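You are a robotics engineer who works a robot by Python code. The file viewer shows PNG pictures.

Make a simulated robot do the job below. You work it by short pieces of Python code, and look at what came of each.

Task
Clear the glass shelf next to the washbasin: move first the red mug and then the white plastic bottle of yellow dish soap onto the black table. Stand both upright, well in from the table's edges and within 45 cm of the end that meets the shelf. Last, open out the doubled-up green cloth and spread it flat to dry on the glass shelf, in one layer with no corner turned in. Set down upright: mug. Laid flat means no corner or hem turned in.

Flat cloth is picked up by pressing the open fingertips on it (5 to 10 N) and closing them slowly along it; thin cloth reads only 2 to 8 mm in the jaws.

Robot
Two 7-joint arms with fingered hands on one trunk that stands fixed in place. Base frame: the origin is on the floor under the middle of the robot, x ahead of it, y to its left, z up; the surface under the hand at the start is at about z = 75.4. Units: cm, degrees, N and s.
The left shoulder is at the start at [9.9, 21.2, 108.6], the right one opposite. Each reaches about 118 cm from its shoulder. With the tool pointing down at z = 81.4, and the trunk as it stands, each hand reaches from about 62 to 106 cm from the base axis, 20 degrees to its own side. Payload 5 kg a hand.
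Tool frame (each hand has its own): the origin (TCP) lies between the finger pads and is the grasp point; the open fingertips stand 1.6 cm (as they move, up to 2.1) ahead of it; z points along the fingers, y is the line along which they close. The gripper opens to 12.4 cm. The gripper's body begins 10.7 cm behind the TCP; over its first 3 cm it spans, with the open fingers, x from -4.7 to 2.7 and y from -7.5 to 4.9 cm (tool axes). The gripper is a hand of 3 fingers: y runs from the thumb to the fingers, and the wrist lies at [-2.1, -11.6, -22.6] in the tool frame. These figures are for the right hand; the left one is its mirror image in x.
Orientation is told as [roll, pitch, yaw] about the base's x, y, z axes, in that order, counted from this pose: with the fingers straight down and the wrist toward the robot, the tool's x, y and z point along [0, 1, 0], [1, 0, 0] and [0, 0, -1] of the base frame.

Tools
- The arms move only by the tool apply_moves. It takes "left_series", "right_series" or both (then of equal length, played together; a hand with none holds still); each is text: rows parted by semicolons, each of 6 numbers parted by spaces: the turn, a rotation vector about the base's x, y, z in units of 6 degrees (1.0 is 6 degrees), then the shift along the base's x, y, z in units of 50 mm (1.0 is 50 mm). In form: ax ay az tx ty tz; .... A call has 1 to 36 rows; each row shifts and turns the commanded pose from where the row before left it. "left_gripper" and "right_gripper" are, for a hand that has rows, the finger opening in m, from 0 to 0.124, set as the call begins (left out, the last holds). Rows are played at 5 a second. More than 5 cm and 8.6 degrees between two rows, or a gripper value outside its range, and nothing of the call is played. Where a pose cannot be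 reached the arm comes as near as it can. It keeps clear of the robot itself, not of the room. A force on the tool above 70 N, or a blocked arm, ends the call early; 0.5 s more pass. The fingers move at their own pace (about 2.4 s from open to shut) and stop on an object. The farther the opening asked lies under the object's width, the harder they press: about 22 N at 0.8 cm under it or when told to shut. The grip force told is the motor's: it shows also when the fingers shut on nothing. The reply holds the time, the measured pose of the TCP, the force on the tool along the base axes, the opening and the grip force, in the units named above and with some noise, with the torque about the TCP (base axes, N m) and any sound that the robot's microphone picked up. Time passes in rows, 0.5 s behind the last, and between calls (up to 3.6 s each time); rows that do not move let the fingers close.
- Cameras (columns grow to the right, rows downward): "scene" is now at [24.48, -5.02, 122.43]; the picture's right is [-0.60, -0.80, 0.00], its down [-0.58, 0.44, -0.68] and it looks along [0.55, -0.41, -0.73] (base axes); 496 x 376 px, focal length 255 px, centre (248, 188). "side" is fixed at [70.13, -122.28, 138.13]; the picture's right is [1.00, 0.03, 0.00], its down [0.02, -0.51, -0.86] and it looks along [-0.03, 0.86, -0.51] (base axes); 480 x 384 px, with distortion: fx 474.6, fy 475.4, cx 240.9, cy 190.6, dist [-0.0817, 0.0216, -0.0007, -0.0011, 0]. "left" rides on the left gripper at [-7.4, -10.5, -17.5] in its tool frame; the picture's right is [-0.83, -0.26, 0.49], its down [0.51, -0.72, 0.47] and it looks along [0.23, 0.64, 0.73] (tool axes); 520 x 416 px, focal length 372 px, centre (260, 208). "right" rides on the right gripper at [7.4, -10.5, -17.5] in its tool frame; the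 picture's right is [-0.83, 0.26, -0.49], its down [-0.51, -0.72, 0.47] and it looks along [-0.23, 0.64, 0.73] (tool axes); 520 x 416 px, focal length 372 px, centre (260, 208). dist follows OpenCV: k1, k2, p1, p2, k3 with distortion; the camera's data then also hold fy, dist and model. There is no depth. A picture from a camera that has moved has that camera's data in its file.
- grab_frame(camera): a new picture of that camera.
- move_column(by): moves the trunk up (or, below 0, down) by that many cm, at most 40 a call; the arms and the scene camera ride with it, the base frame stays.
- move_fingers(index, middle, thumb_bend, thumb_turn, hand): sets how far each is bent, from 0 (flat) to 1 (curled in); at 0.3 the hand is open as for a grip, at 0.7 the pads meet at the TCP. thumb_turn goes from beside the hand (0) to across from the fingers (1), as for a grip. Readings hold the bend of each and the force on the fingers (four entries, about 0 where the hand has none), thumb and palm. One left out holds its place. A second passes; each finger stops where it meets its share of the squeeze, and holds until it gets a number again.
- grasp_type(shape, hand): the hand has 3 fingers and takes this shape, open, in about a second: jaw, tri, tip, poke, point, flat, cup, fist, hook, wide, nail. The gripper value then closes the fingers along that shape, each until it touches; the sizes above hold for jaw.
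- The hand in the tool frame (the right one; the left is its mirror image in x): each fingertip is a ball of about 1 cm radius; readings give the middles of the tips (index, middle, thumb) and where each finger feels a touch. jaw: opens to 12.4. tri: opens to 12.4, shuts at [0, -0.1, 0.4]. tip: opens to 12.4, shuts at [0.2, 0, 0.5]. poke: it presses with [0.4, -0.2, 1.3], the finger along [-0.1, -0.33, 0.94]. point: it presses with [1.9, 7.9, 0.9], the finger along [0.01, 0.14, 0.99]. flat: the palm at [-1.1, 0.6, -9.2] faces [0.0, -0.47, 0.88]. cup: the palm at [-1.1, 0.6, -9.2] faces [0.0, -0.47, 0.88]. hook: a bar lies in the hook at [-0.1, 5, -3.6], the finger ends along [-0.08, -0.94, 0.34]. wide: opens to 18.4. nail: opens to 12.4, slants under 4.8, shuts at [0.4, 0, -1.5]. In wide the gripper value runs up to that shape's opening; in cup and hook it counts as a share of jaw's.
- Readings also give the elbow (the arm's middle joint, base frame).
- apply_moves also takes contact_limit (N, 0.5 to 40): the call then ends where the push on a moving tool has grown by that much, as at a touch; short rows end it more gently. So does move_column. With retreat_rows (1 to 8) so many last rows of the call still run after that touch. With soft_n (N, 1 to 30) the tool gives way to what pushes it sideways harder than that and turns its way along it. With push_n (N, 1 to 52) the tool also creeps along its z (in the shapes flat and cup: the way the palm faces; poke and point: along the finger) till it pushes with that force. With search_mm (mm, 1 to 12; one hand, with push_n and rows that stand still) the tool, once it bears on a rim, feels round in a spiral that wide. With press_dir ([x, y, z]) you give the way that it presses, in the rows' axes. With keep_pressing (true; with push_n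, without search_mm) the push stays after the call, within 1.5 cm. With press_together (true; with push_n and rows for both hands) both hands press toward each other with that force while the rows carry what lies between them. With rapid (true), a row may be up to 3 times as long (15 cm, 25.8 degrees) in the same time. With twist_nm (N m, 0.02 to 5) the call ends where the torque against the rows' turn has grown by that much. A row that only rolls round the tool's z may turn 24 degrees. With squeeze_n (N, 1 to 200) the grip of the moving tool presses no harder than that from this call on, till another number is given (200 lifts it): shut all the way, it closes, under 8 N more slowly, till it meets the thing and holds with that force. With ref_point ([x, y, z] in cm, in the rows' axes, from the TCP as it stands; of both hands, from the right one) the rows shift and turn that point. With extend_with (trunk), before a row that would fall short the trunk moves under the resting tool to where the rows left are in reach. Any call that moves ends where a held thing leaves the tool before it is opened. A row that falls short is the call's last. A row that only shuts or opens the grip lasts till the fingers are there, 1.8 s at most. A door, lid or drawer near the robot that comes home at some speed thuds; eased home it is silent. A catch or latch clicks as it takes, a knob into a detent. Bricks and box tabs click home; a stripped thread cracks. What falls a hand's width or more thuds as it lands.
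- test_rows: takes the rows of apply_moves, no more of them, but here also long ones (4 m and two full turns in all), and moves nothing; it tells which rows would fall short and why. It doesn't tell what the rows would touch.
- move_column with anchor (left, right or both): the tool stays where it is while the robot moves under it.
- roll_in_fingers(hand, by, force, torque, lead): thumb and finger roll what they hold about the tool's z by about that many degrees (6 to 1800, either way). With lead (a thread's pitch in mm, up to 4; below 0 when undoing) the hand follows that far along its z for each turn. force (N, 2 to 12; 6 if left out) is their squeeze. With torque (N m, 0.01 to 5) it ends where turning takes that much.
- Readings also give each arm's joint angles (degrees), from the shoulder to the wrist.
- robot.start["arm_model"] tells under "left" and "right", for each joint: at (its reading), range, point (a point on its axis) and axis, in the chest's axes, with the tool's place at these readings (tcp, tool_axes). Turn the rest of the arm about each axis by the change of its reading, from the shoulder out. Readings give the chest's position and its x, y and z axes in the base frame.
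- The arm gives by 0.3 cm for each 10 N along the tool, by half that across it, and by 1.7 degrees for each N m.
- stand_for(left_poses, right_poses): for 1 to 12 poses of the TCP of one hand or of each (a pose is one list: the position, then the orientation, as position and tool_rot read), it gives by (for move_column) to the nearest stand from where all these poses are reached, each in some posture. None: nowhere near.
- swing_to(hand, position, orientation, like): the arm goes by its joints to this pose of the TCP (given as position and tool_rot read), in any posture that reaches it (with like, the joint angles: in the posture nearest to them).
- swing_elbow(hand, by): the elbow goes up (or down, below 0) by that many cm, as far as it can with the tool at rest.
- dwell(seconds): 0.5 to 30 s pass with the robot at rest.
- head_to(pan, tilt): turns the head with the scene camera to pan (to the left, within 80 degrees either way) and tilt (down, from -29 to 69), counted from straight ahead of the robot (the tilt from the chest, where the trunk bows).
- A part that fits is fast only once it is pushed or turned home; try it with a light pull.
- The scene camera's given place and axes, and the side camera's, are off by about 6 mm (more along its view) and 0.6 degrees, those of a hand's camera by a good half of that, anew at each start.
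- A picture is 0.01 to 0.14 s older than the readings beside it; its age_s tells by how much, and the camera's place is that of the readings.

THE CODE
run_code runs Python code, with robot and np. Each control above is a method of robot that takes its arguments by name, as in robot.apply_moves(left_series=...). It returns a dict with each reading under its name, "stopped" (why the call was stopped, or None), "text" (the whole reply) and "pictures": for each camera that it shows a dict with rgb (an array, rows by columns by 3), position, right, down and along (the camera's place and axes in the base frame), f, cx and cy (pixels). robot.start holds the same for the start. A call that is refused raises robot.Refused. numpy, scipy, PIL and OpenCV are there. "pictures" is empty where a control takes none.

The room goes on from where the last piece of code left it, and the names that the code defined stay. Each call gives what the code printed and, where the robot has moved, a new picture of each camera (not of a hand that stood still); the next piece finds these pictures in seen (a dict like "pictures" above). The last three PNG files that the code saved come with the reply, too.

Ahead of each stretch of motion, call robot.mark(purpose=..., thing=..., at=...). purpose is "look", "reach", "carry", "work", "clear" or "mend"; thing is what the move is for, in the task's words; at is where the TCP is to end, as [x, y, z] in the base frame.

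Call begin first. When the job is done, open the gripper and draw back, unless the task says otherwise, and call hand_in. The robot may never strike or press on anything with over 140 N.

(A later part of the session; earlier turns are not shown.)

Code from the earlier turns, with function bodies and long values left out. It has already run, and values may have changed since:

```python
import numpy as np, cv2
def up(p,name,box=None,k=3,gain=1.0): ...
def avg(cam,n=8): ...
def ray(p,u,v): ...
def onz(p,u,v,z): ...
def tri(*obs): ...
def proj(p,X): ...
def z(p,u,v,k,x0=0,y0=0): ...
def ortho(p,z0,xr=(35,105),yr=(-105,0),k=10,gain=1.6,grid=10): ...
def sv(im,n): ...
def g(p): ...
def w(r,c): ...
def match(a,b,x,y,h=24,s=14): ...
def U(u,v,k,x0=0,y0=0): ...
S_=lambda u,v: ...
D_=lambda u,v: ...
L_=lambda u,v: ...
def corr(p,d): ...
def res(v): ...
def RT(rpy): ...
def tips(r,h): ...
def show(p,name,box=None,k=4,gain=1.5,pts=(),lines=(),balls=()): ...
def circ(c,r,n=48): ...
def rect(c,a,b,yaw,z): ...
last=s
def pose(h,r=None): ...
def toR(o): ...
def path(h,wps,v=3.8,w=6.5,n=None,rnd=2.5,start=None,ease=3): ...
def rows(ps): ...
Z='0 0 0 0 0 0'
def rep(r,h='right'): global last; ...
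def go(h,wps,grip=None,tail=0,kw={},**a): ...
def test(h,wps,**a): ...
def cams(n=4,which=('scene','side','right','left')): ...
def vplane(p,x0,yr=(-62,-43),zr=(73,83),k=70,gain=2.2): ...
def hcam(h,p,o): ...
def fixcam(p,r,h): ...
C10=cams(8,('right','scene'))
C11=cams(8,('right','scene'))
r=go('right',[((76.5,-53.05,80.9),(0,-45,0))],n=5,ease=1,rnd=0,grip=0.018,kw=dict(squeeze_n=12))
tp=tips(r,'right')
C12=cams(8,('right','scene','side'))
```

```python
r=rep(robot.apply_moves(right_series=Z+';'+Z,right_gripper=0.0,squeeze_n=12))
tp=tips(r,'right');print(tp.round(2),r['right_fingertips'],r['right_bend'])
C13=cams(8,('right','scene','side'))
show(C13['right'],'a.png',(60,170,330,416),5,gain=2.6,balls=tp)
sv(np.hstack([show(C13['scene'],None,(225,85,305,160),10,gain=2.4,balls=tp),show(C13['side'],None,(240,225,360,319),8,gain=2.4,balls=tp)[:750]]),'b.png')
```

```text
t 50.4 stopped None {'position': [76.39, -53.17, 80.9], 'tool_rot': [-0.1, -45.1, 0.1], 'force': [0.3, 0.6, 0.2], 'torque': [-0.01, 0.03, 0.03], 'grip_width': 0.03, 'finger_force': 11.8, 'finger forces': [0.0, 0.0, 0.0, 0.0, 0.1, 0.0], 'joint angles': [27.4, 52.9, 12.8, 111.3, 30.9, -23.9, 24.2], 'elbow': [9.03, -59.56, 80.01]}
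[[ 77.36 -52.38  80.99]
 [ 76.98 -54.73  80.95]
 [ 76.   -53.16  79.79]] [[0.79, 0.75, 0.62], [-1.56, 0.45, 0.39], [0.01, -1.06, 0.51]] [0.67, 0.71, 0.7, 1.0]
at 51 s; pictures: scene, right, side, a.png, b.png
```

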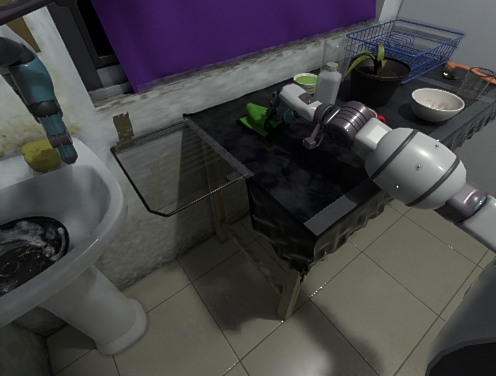

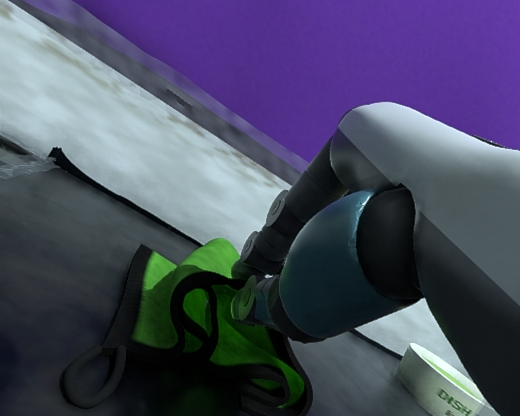

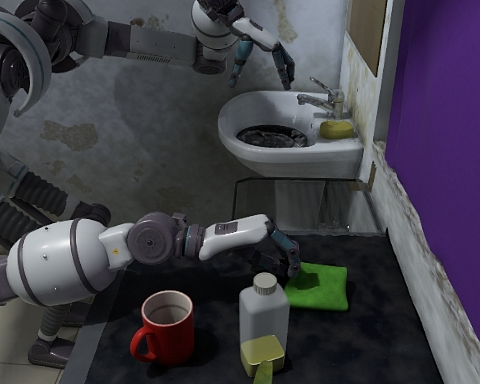

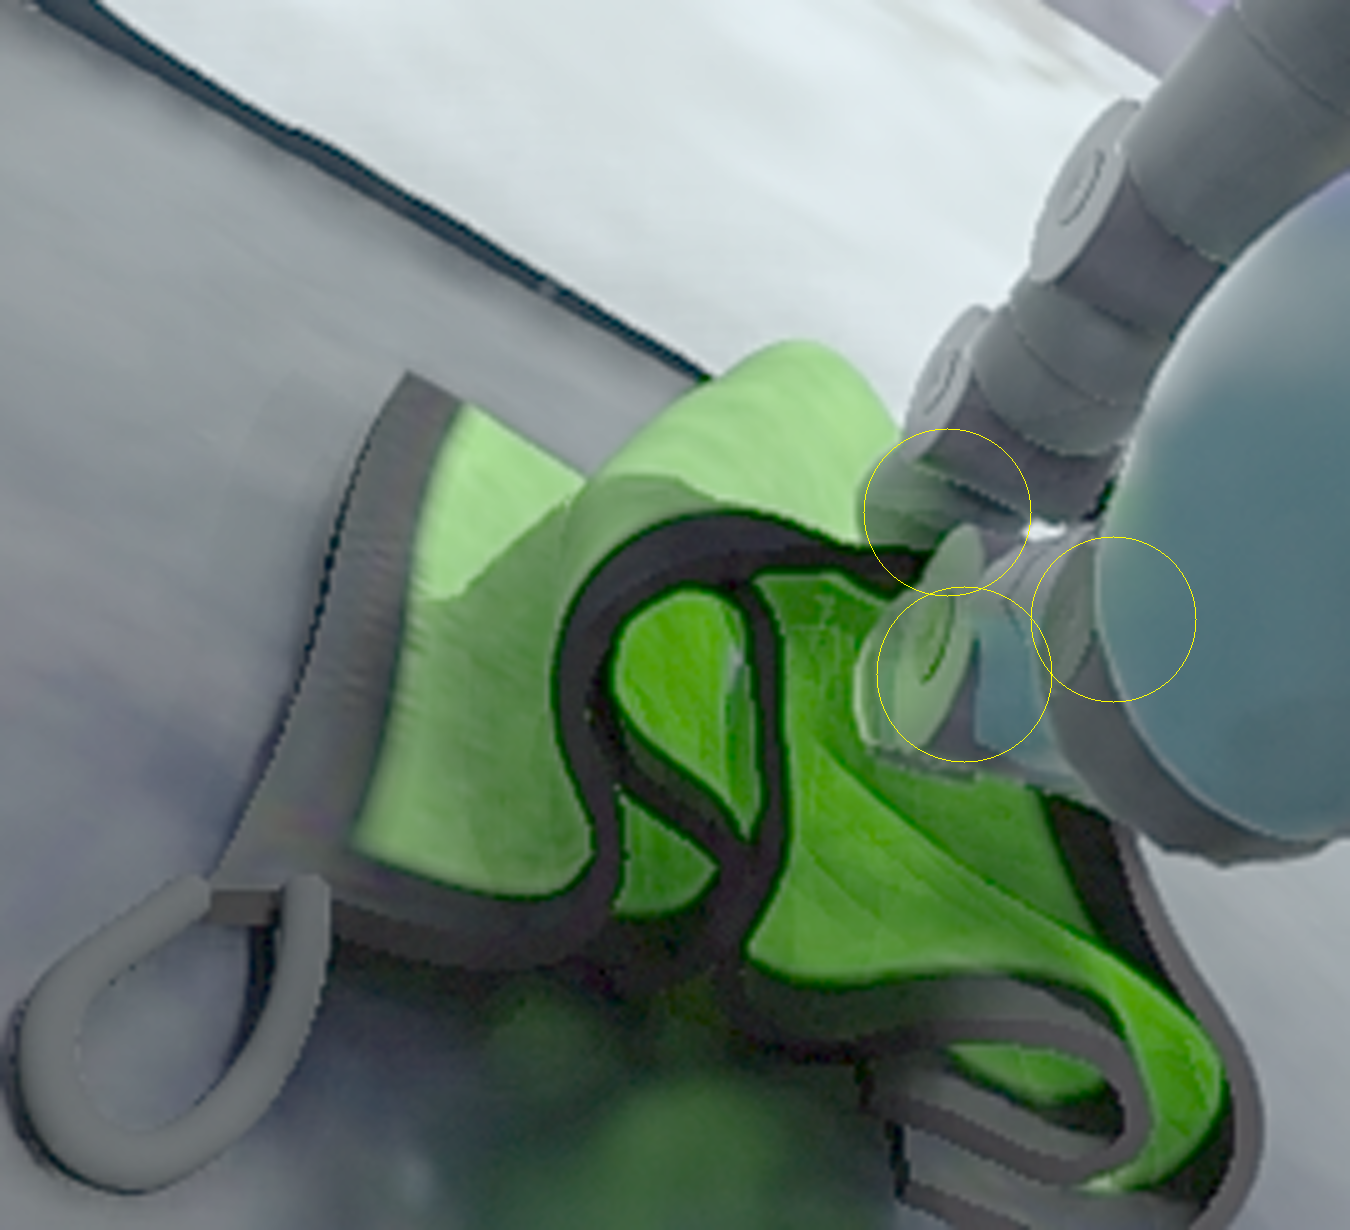

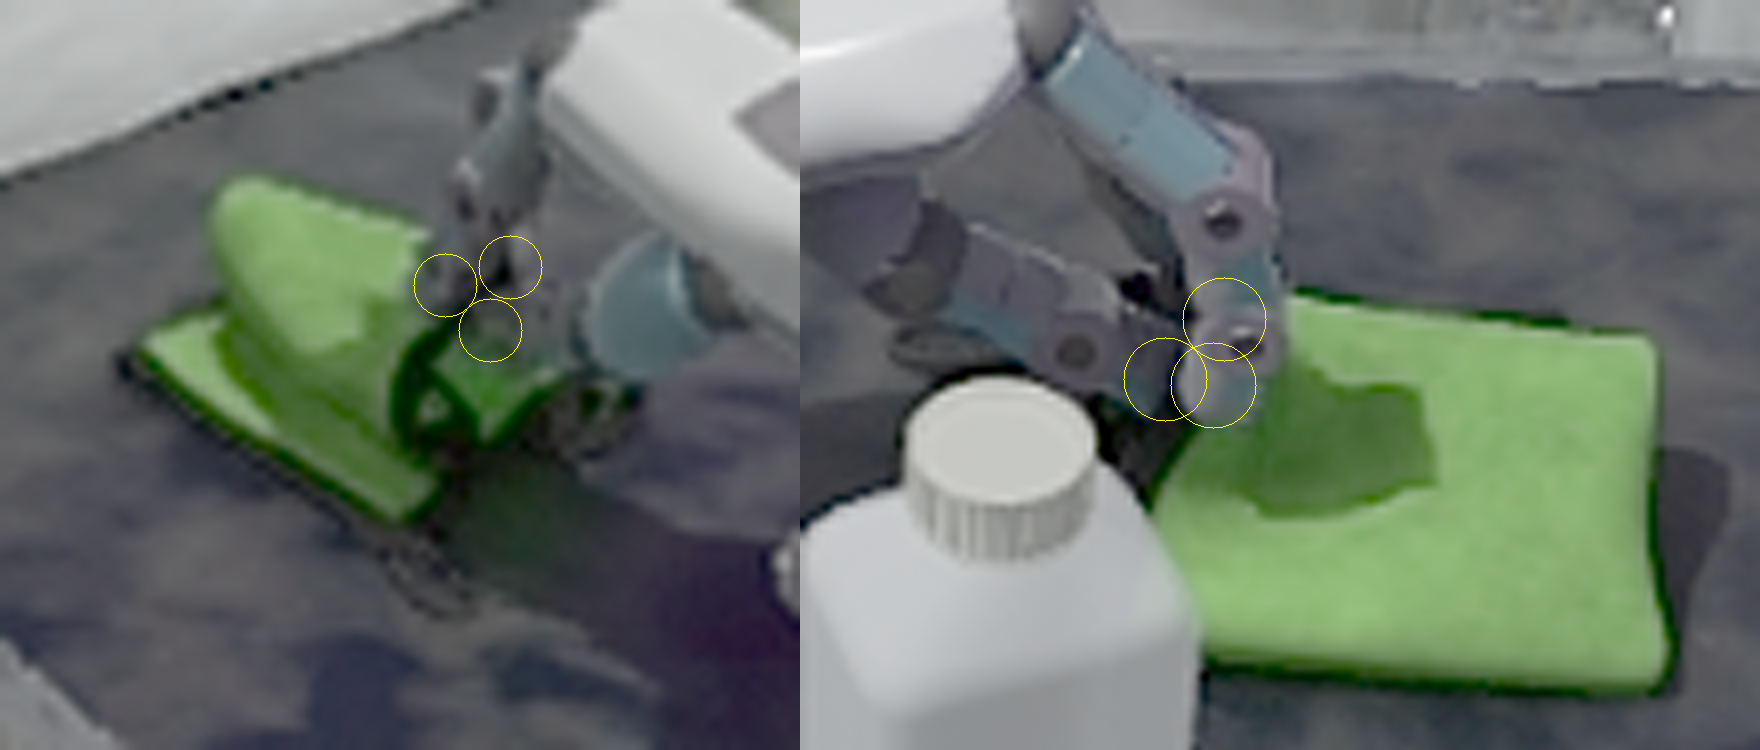

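```python
robot.mark(purpose='work',thing='green cloth',at=[80,-51,90])
r=go('right',[((77,-53,84),(0,-44,0)),((80,-51.5,89.5),(0,-40,0))],v=1.4,ease=2,rnd=1)
def views(n=6,sbox=(170,20,340,180),dbox=(190,130,400,330),which=('right','scene','side'),hand='right',g=2.2):
    global CC
    CC=cams(n,which);tp=np.vstack([tips(last,'right'),tips(last,'left')])
    a=show(CC['scene'],None,sbox,900/(sbox[3]-sbox[1]),gain=g);b=show(CC['side'],None,dbox,900/(dbox[3]-dbox[1]),gain=g)
    sv(np.hstack([a[:898],b[:898]]),'b.png')
    hs=[show(CC[h],None,None,2.5 if len(which)==3 else 1.9,gain=g) for h in ('left','right') if h in which]
    if hs: sv(np.hstack(hs),'a.png')
    return CC
C14=views()
```

```text
t 53.1 stopped None {'position': [80.19, -51.5, 89.42], 'tool_rot': [0.0, -40.1, 0.0], 'force': [0.2, 0.1, -0.6], 'torque': [0.0, 0.02, -0.02], 'grip_width': 0.03, 'finger_force': 11.9, 'finger forces': [0.1, 0.1, 0.0, 0.0, 0.0, 0.1], 'joint angles': [41.5, 60.4, 5.4, 111.6, 36.6, -37.0, 27.5], 'elbow': [15.74, -63.34, 85.59]}
at 58 s; pictures: scene, right, side, b.png, a.png
```

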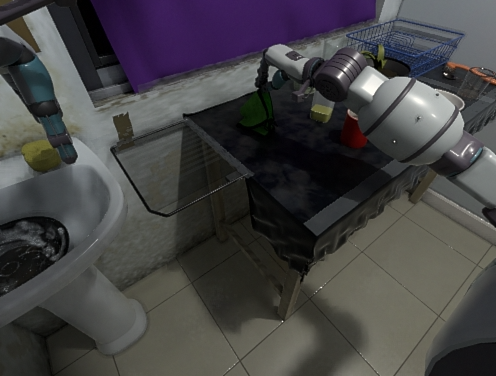

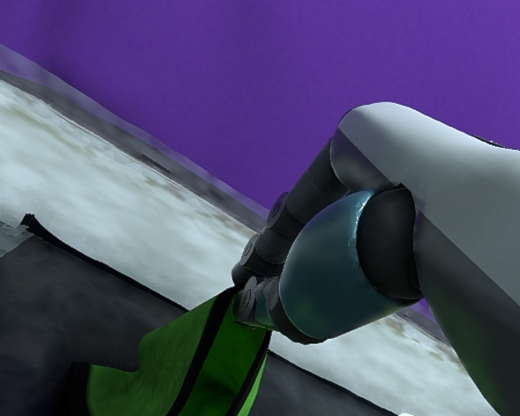

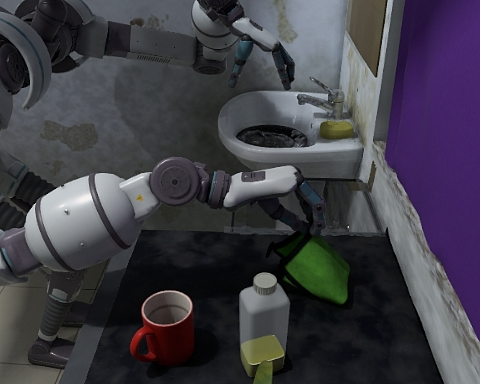

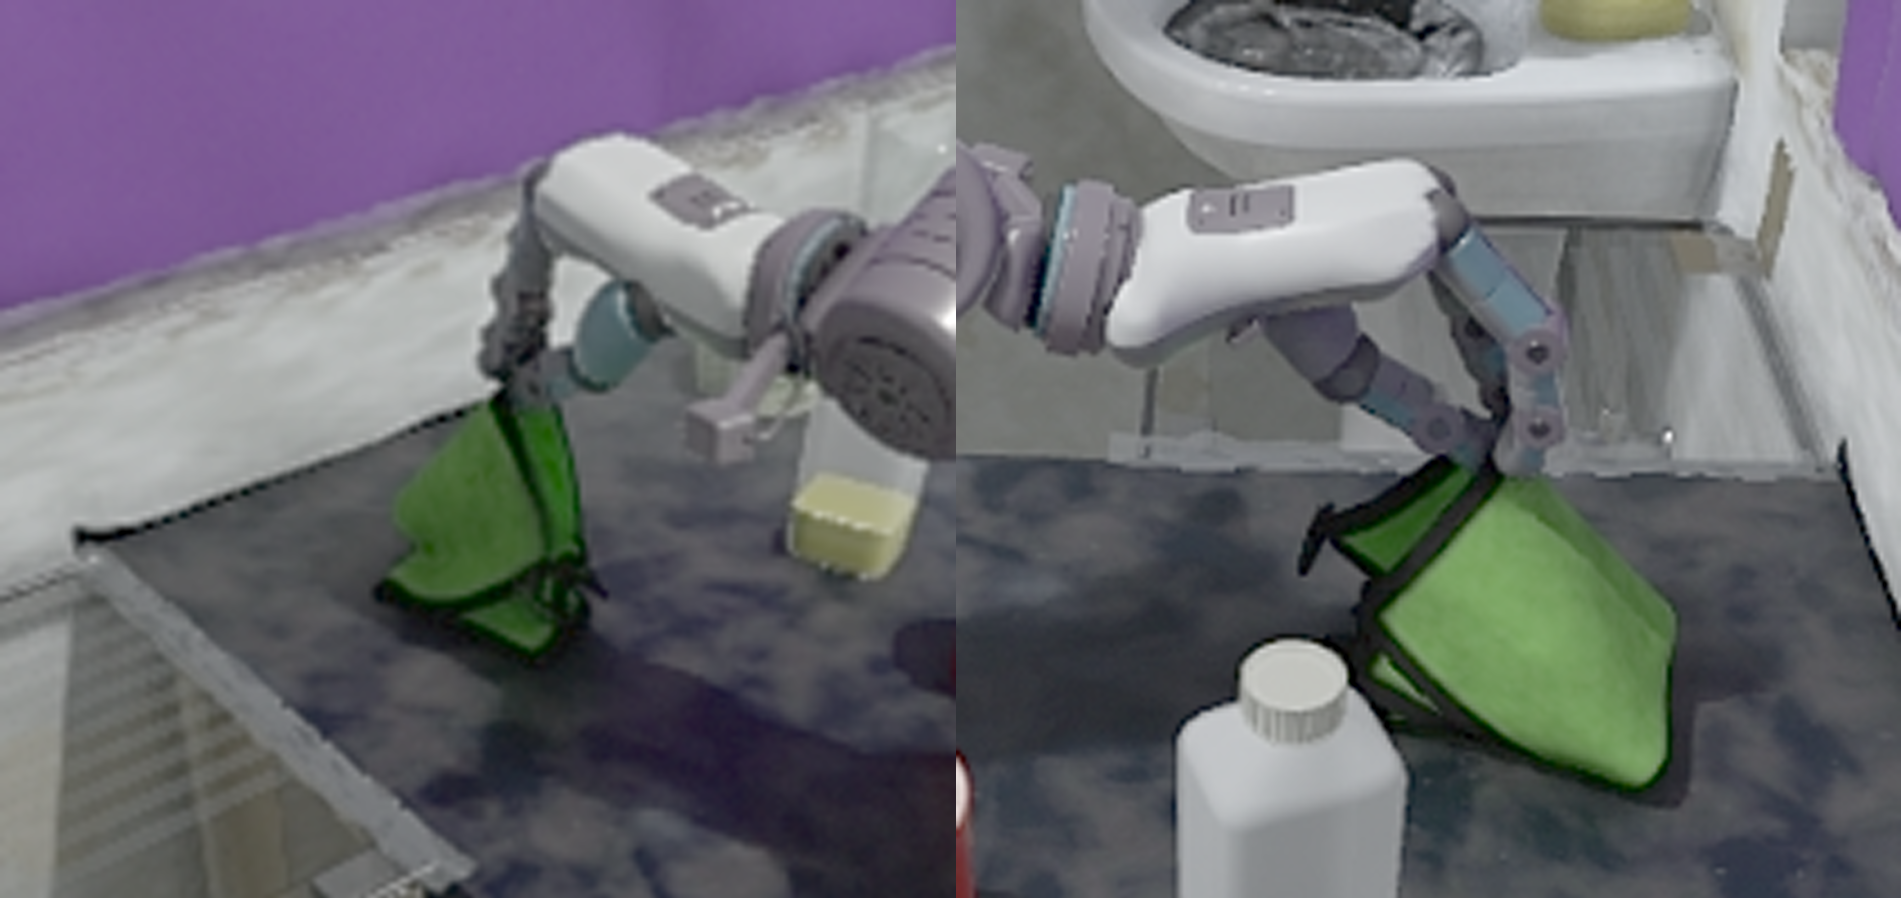

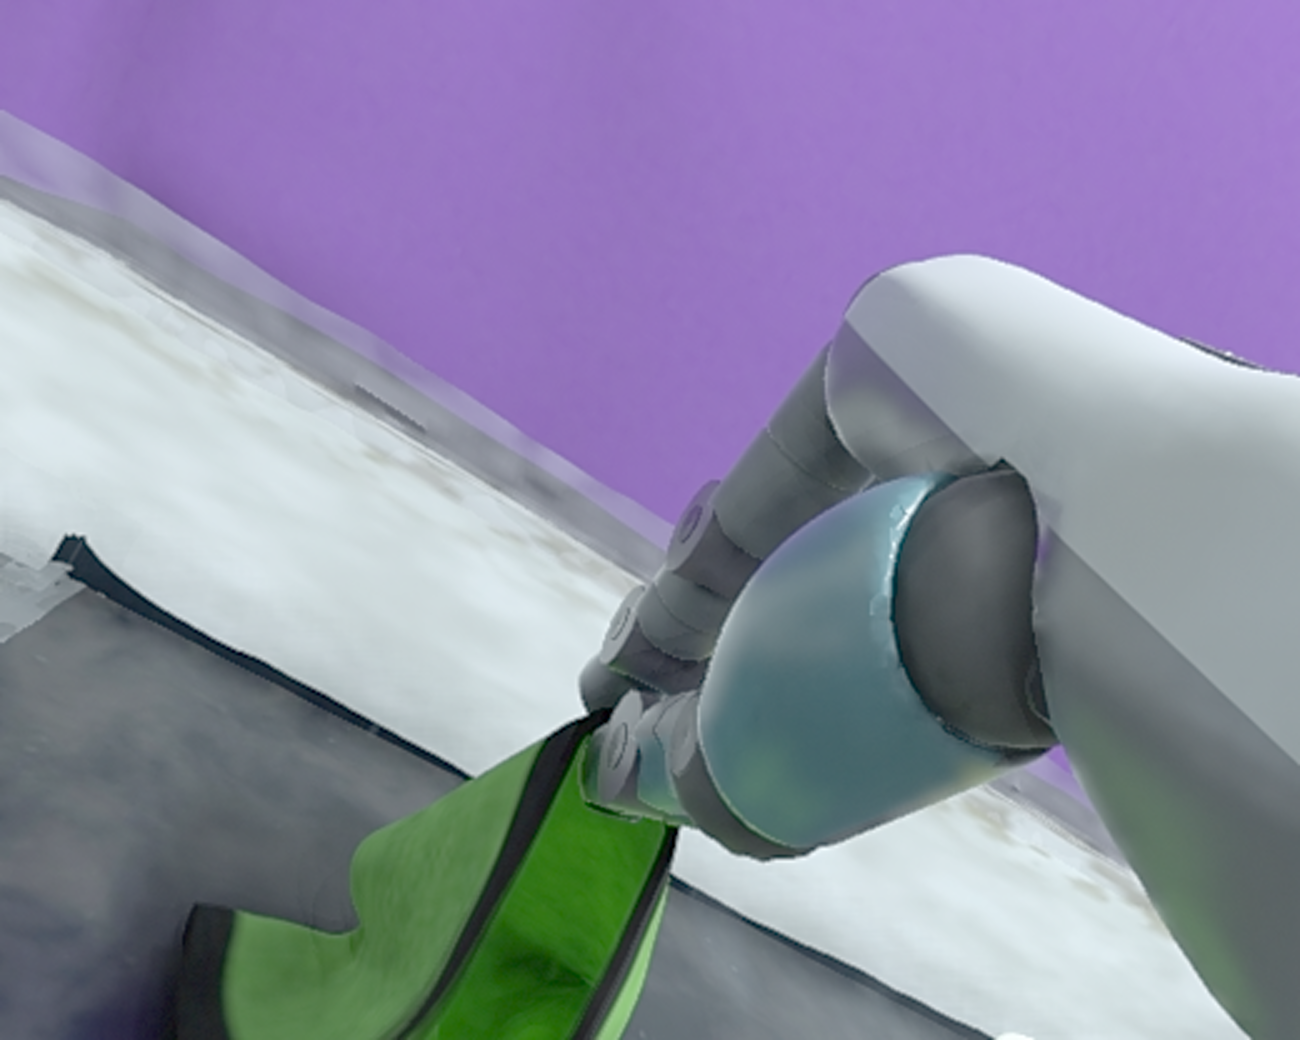

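```python
robot.mark(purpose='work',thing='green cloth',at=[82,-32,109])
W=[((84,-49,98),(0,-35,0)),((84,-45,107),(0,-30,0)),((82,-32,109),(0,-30,0))]
test('right',W)
r=go('right',W,v=2.2,ease=3,tail=2)
C15=views(3,sbox=(110,0,300,190),dbox=(220,50,400,260))
```

```text
every row is in reach
right fingertips at the last pose, as now bent (base frame): [[82.7, -31.2, 108.8], [82.4, -33.6, 108.8], [81.2, -32.0, 108.0]]
t 62.5 stopped None {'position': [81.99, -31.98, 108.94], 'tool_rot': [0.1, -30.0, 0.0], 'force': [0.2, -1.3, 0.2], 'torque': [0.02, -0.02, 0.0], 'grip_width': 0.03, 'finger_force': 11.8, 'finger forces': [0.0, 0.0, 0.0, 0.1, 0.1, 0.0], 'joint angles': [90.7, 50.6, -22.6, 117.2, 38.3, -81.0, 35.2], 'elbow': [37.55, -57.2, 92.6]}
at 67 s; pictures: scene, right, side, b.png, a.png
```

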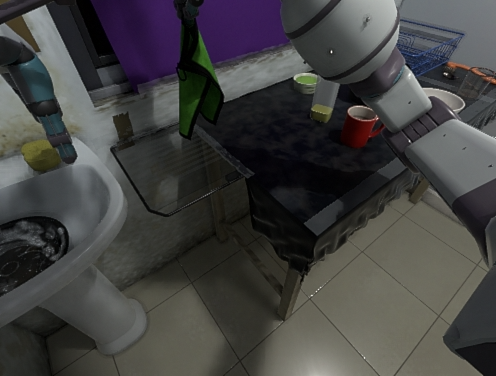

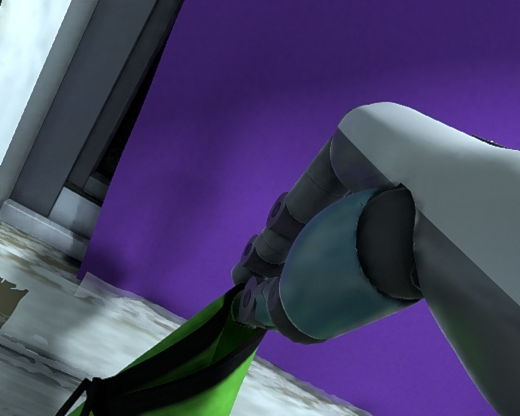

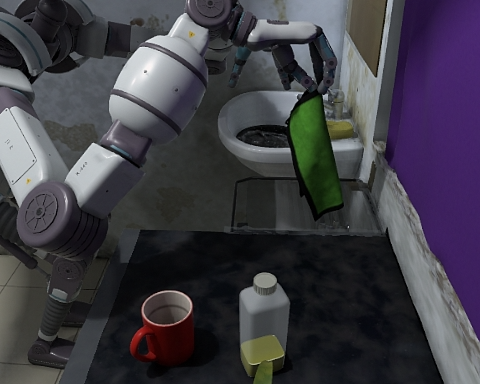

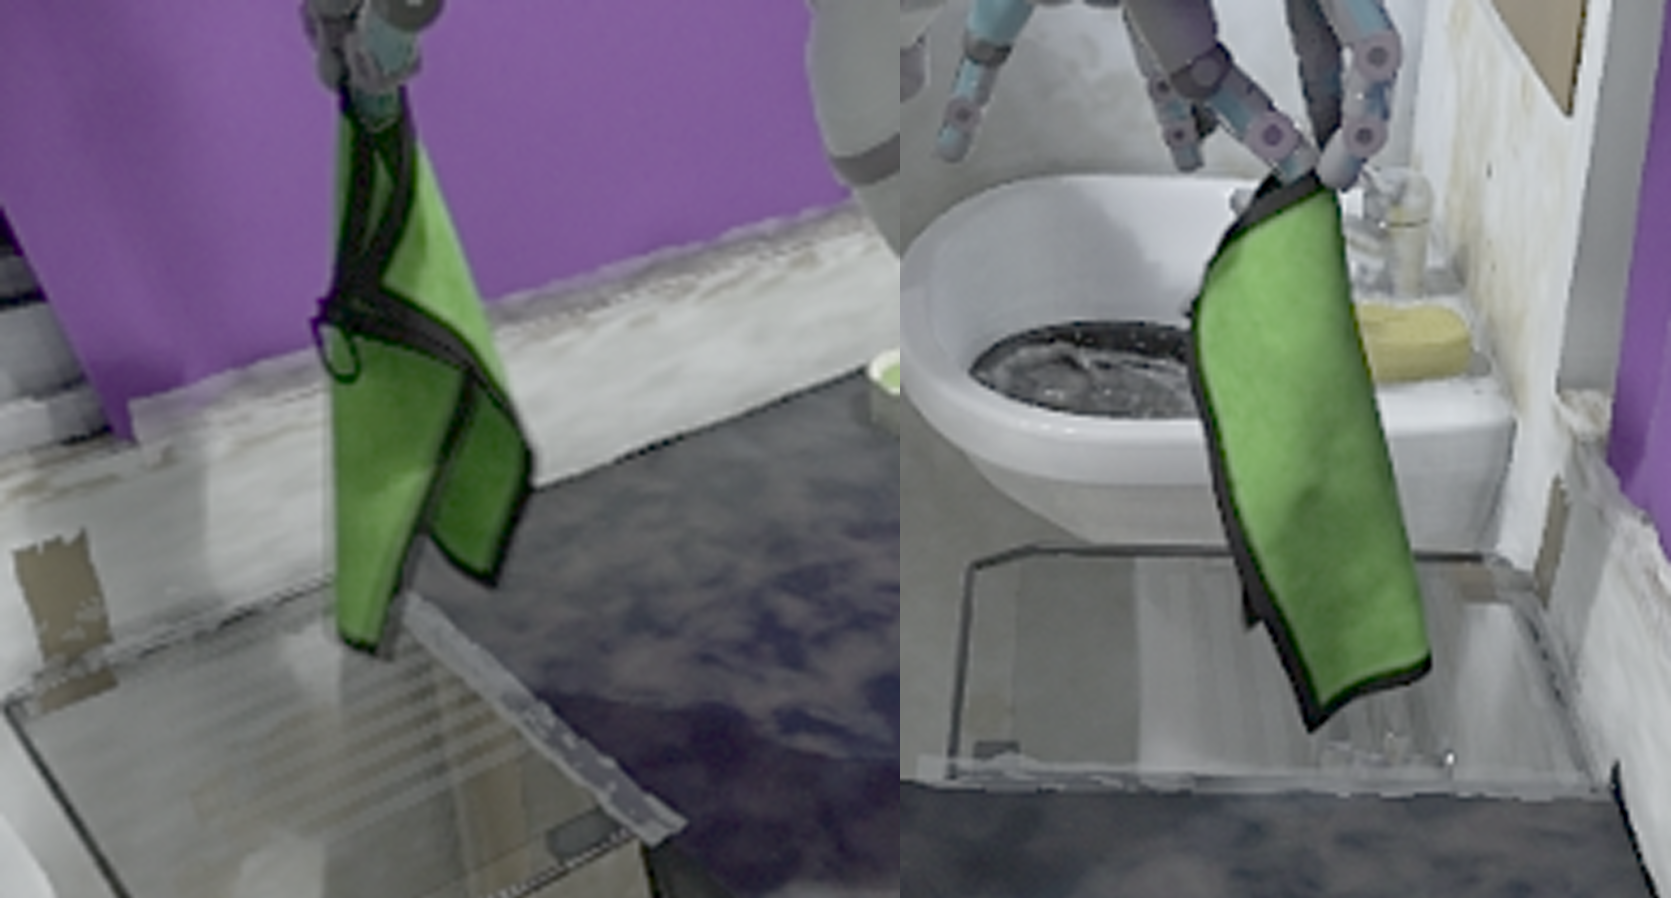

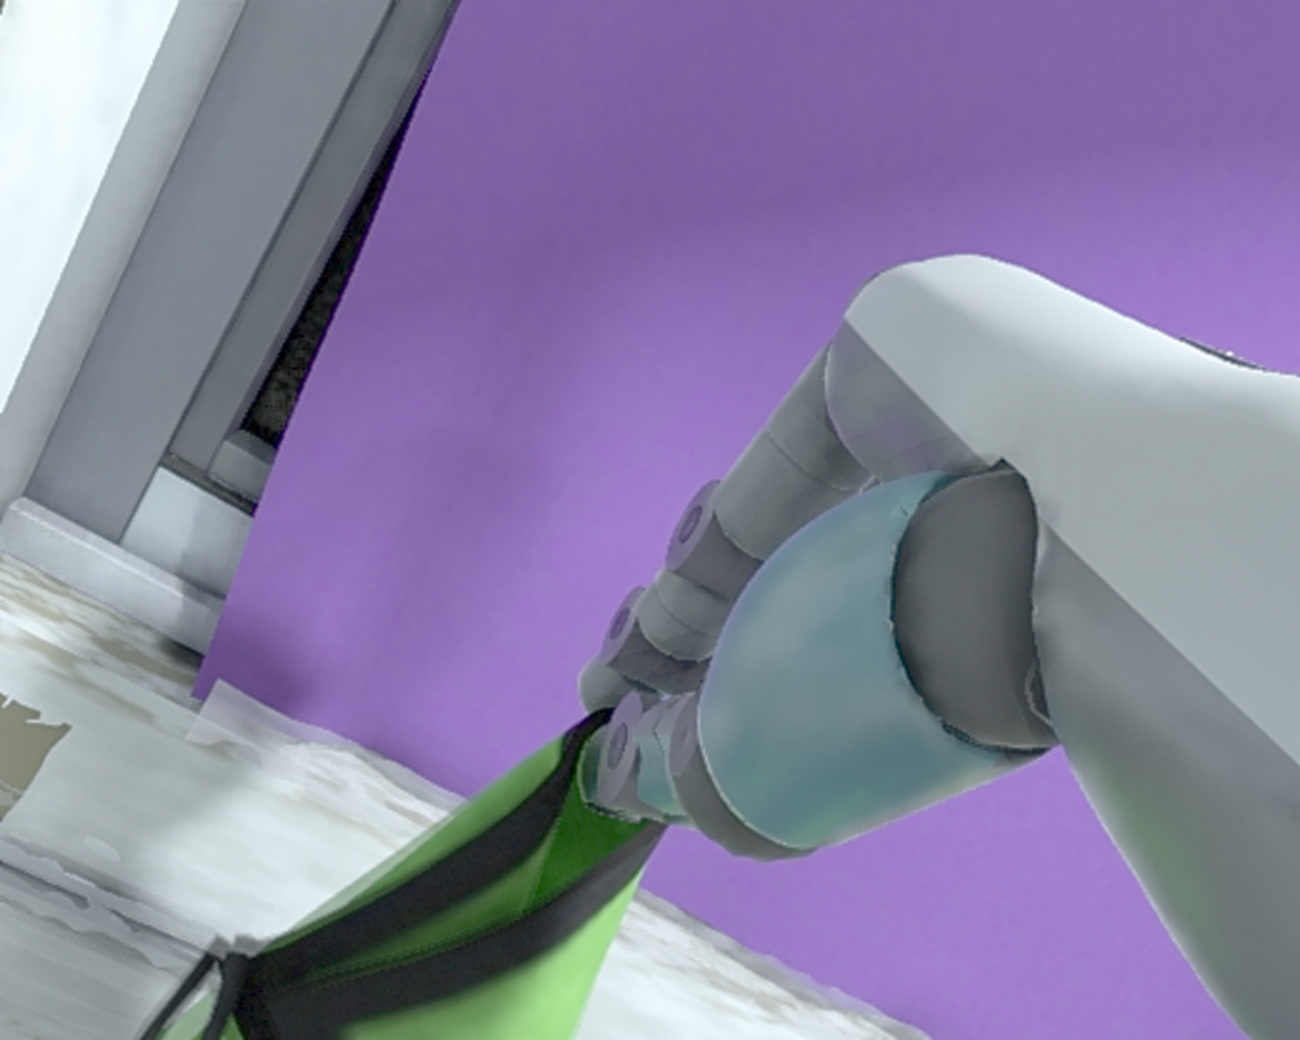

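```python
C15=cams(6,('scene','side','right'))
show(C15['scene'],'a.png',(165,10,235,145),9,gain=2.6)
show(C15['right'],'b.png',(30,270,290,416),5.5,gain=3)
show(C15['side'],'c.png',(275,80,355,230),8,gain=2.6)
print(robot.grab_frame(camera='scene').keys())
```

```text
dict_keys(['stopped', 'text', 'taken', 'pictures'])
at 81 s; pictures: a.png, b.png, c.png
```

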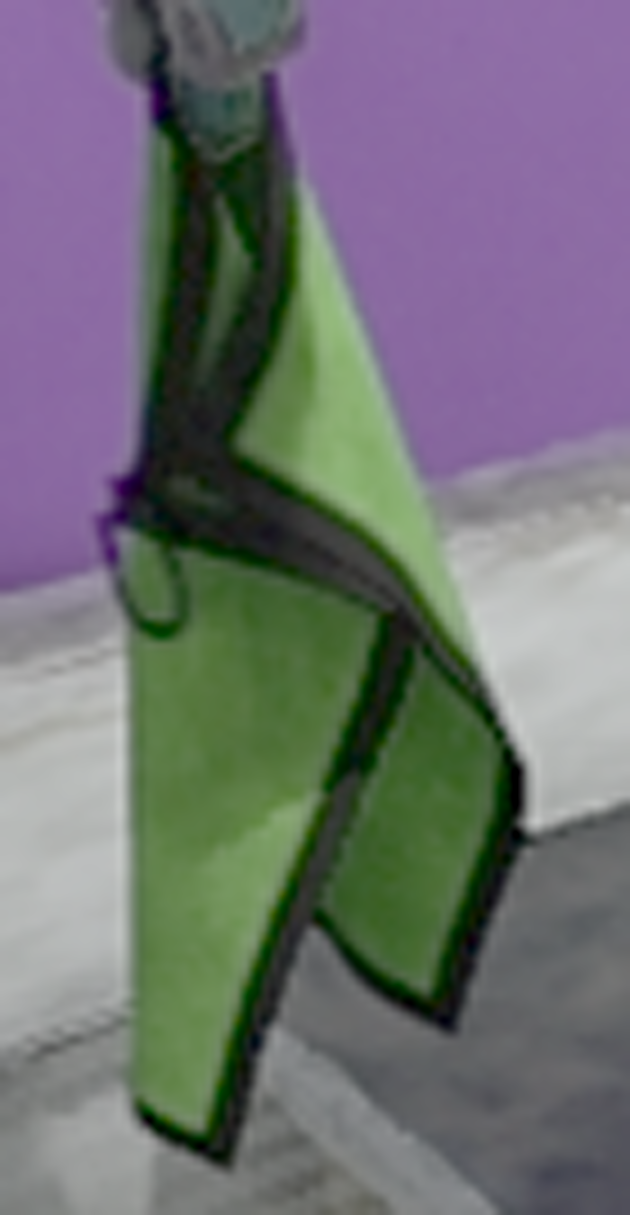

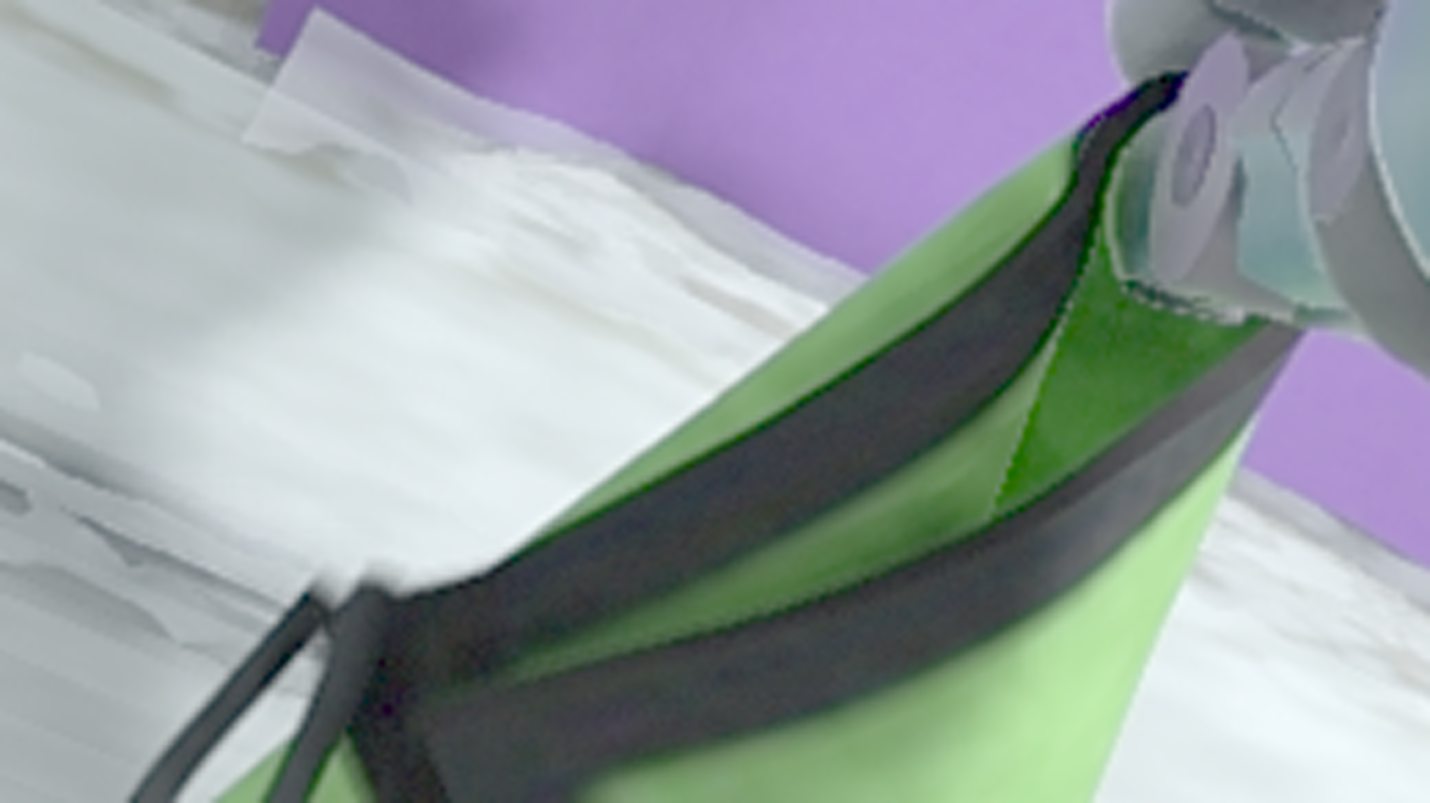

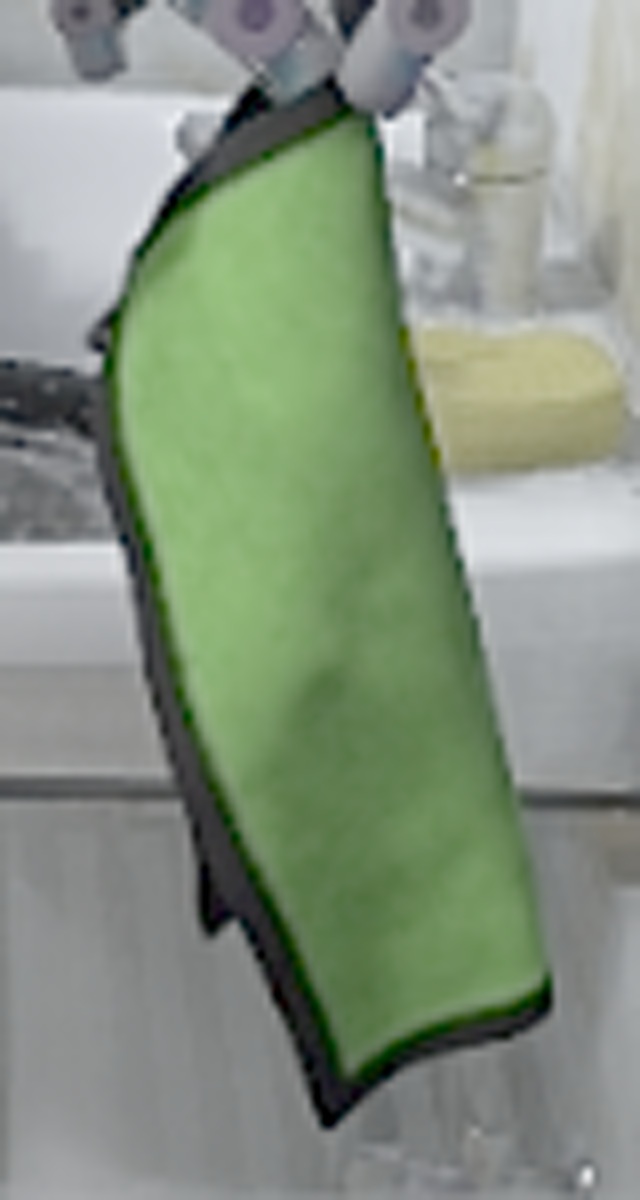

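```python
print({k:last[k] for k in ('t','right_position','right_tool_rot','right_grip_width','left_position','left_tool_rot')})
C16=cams(1,('scene','side','right'))
a=show(C16['scene'],None,(165,10,235,145),8,gain=2.6);b=show(C16['side'],None,(275,85,355,220),8,gain=2.6)
sv(np.hstack([a,b]),'a.png')
show(C16['right'],'b.png',(30,270,290,416),5.5,gain=3)
sc,sd,rt=C15['scene'],C15['side'],C15['right']
Sx=lambda u,v:U(u,v,9,165,10);Dx=lambda u,v:U(u,v,8,275,80);Rx=lambda u,v:U(u,v,5.5,30,270)
print('A',tri((sc,*Sx(125,490)),(rt,*Rx(365,600))),tri((sc,*Sx(125,490)),(sd,*Dx(95,340))))
print('B',tri((sc,*Sx(190,490)),(rt,*Rx(405,715))))
print('C',tri((sc,*Sx(228,1165)),(sd,*Dx(212,935))))
print('D',tri((sc,*Sx(452,1030)),(sd,*Dx(330,1128))))
```

```text
{'t': 62.5, 'right_position': [81.99, -31.98, 108.94], 'right_tool_rot': [0.1, -30.0, 0.0], 'right_grip_width': 0.03, 'left_position': [70.51, -1.29, 99.3], 'left_tool_rot': [0.0, 0.0, 0.0]}
A (array([ 78.81, -26.7 , 101.02]), [0.11, 0.11]) (array([ 77.02, -26.76, 100.3 ]), [1.35, 1.35])
B (array([ 77.63, -27.62, 101.19]), [0.3, 0.3])
C (array([ 80.8 , -26.73,  80.49]), [0.01, 0.01])
D (array([ 83.32, -36.34,  80.24]), [0.0, 0.0])
at 86 s; pictures: a.png, b.png
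```

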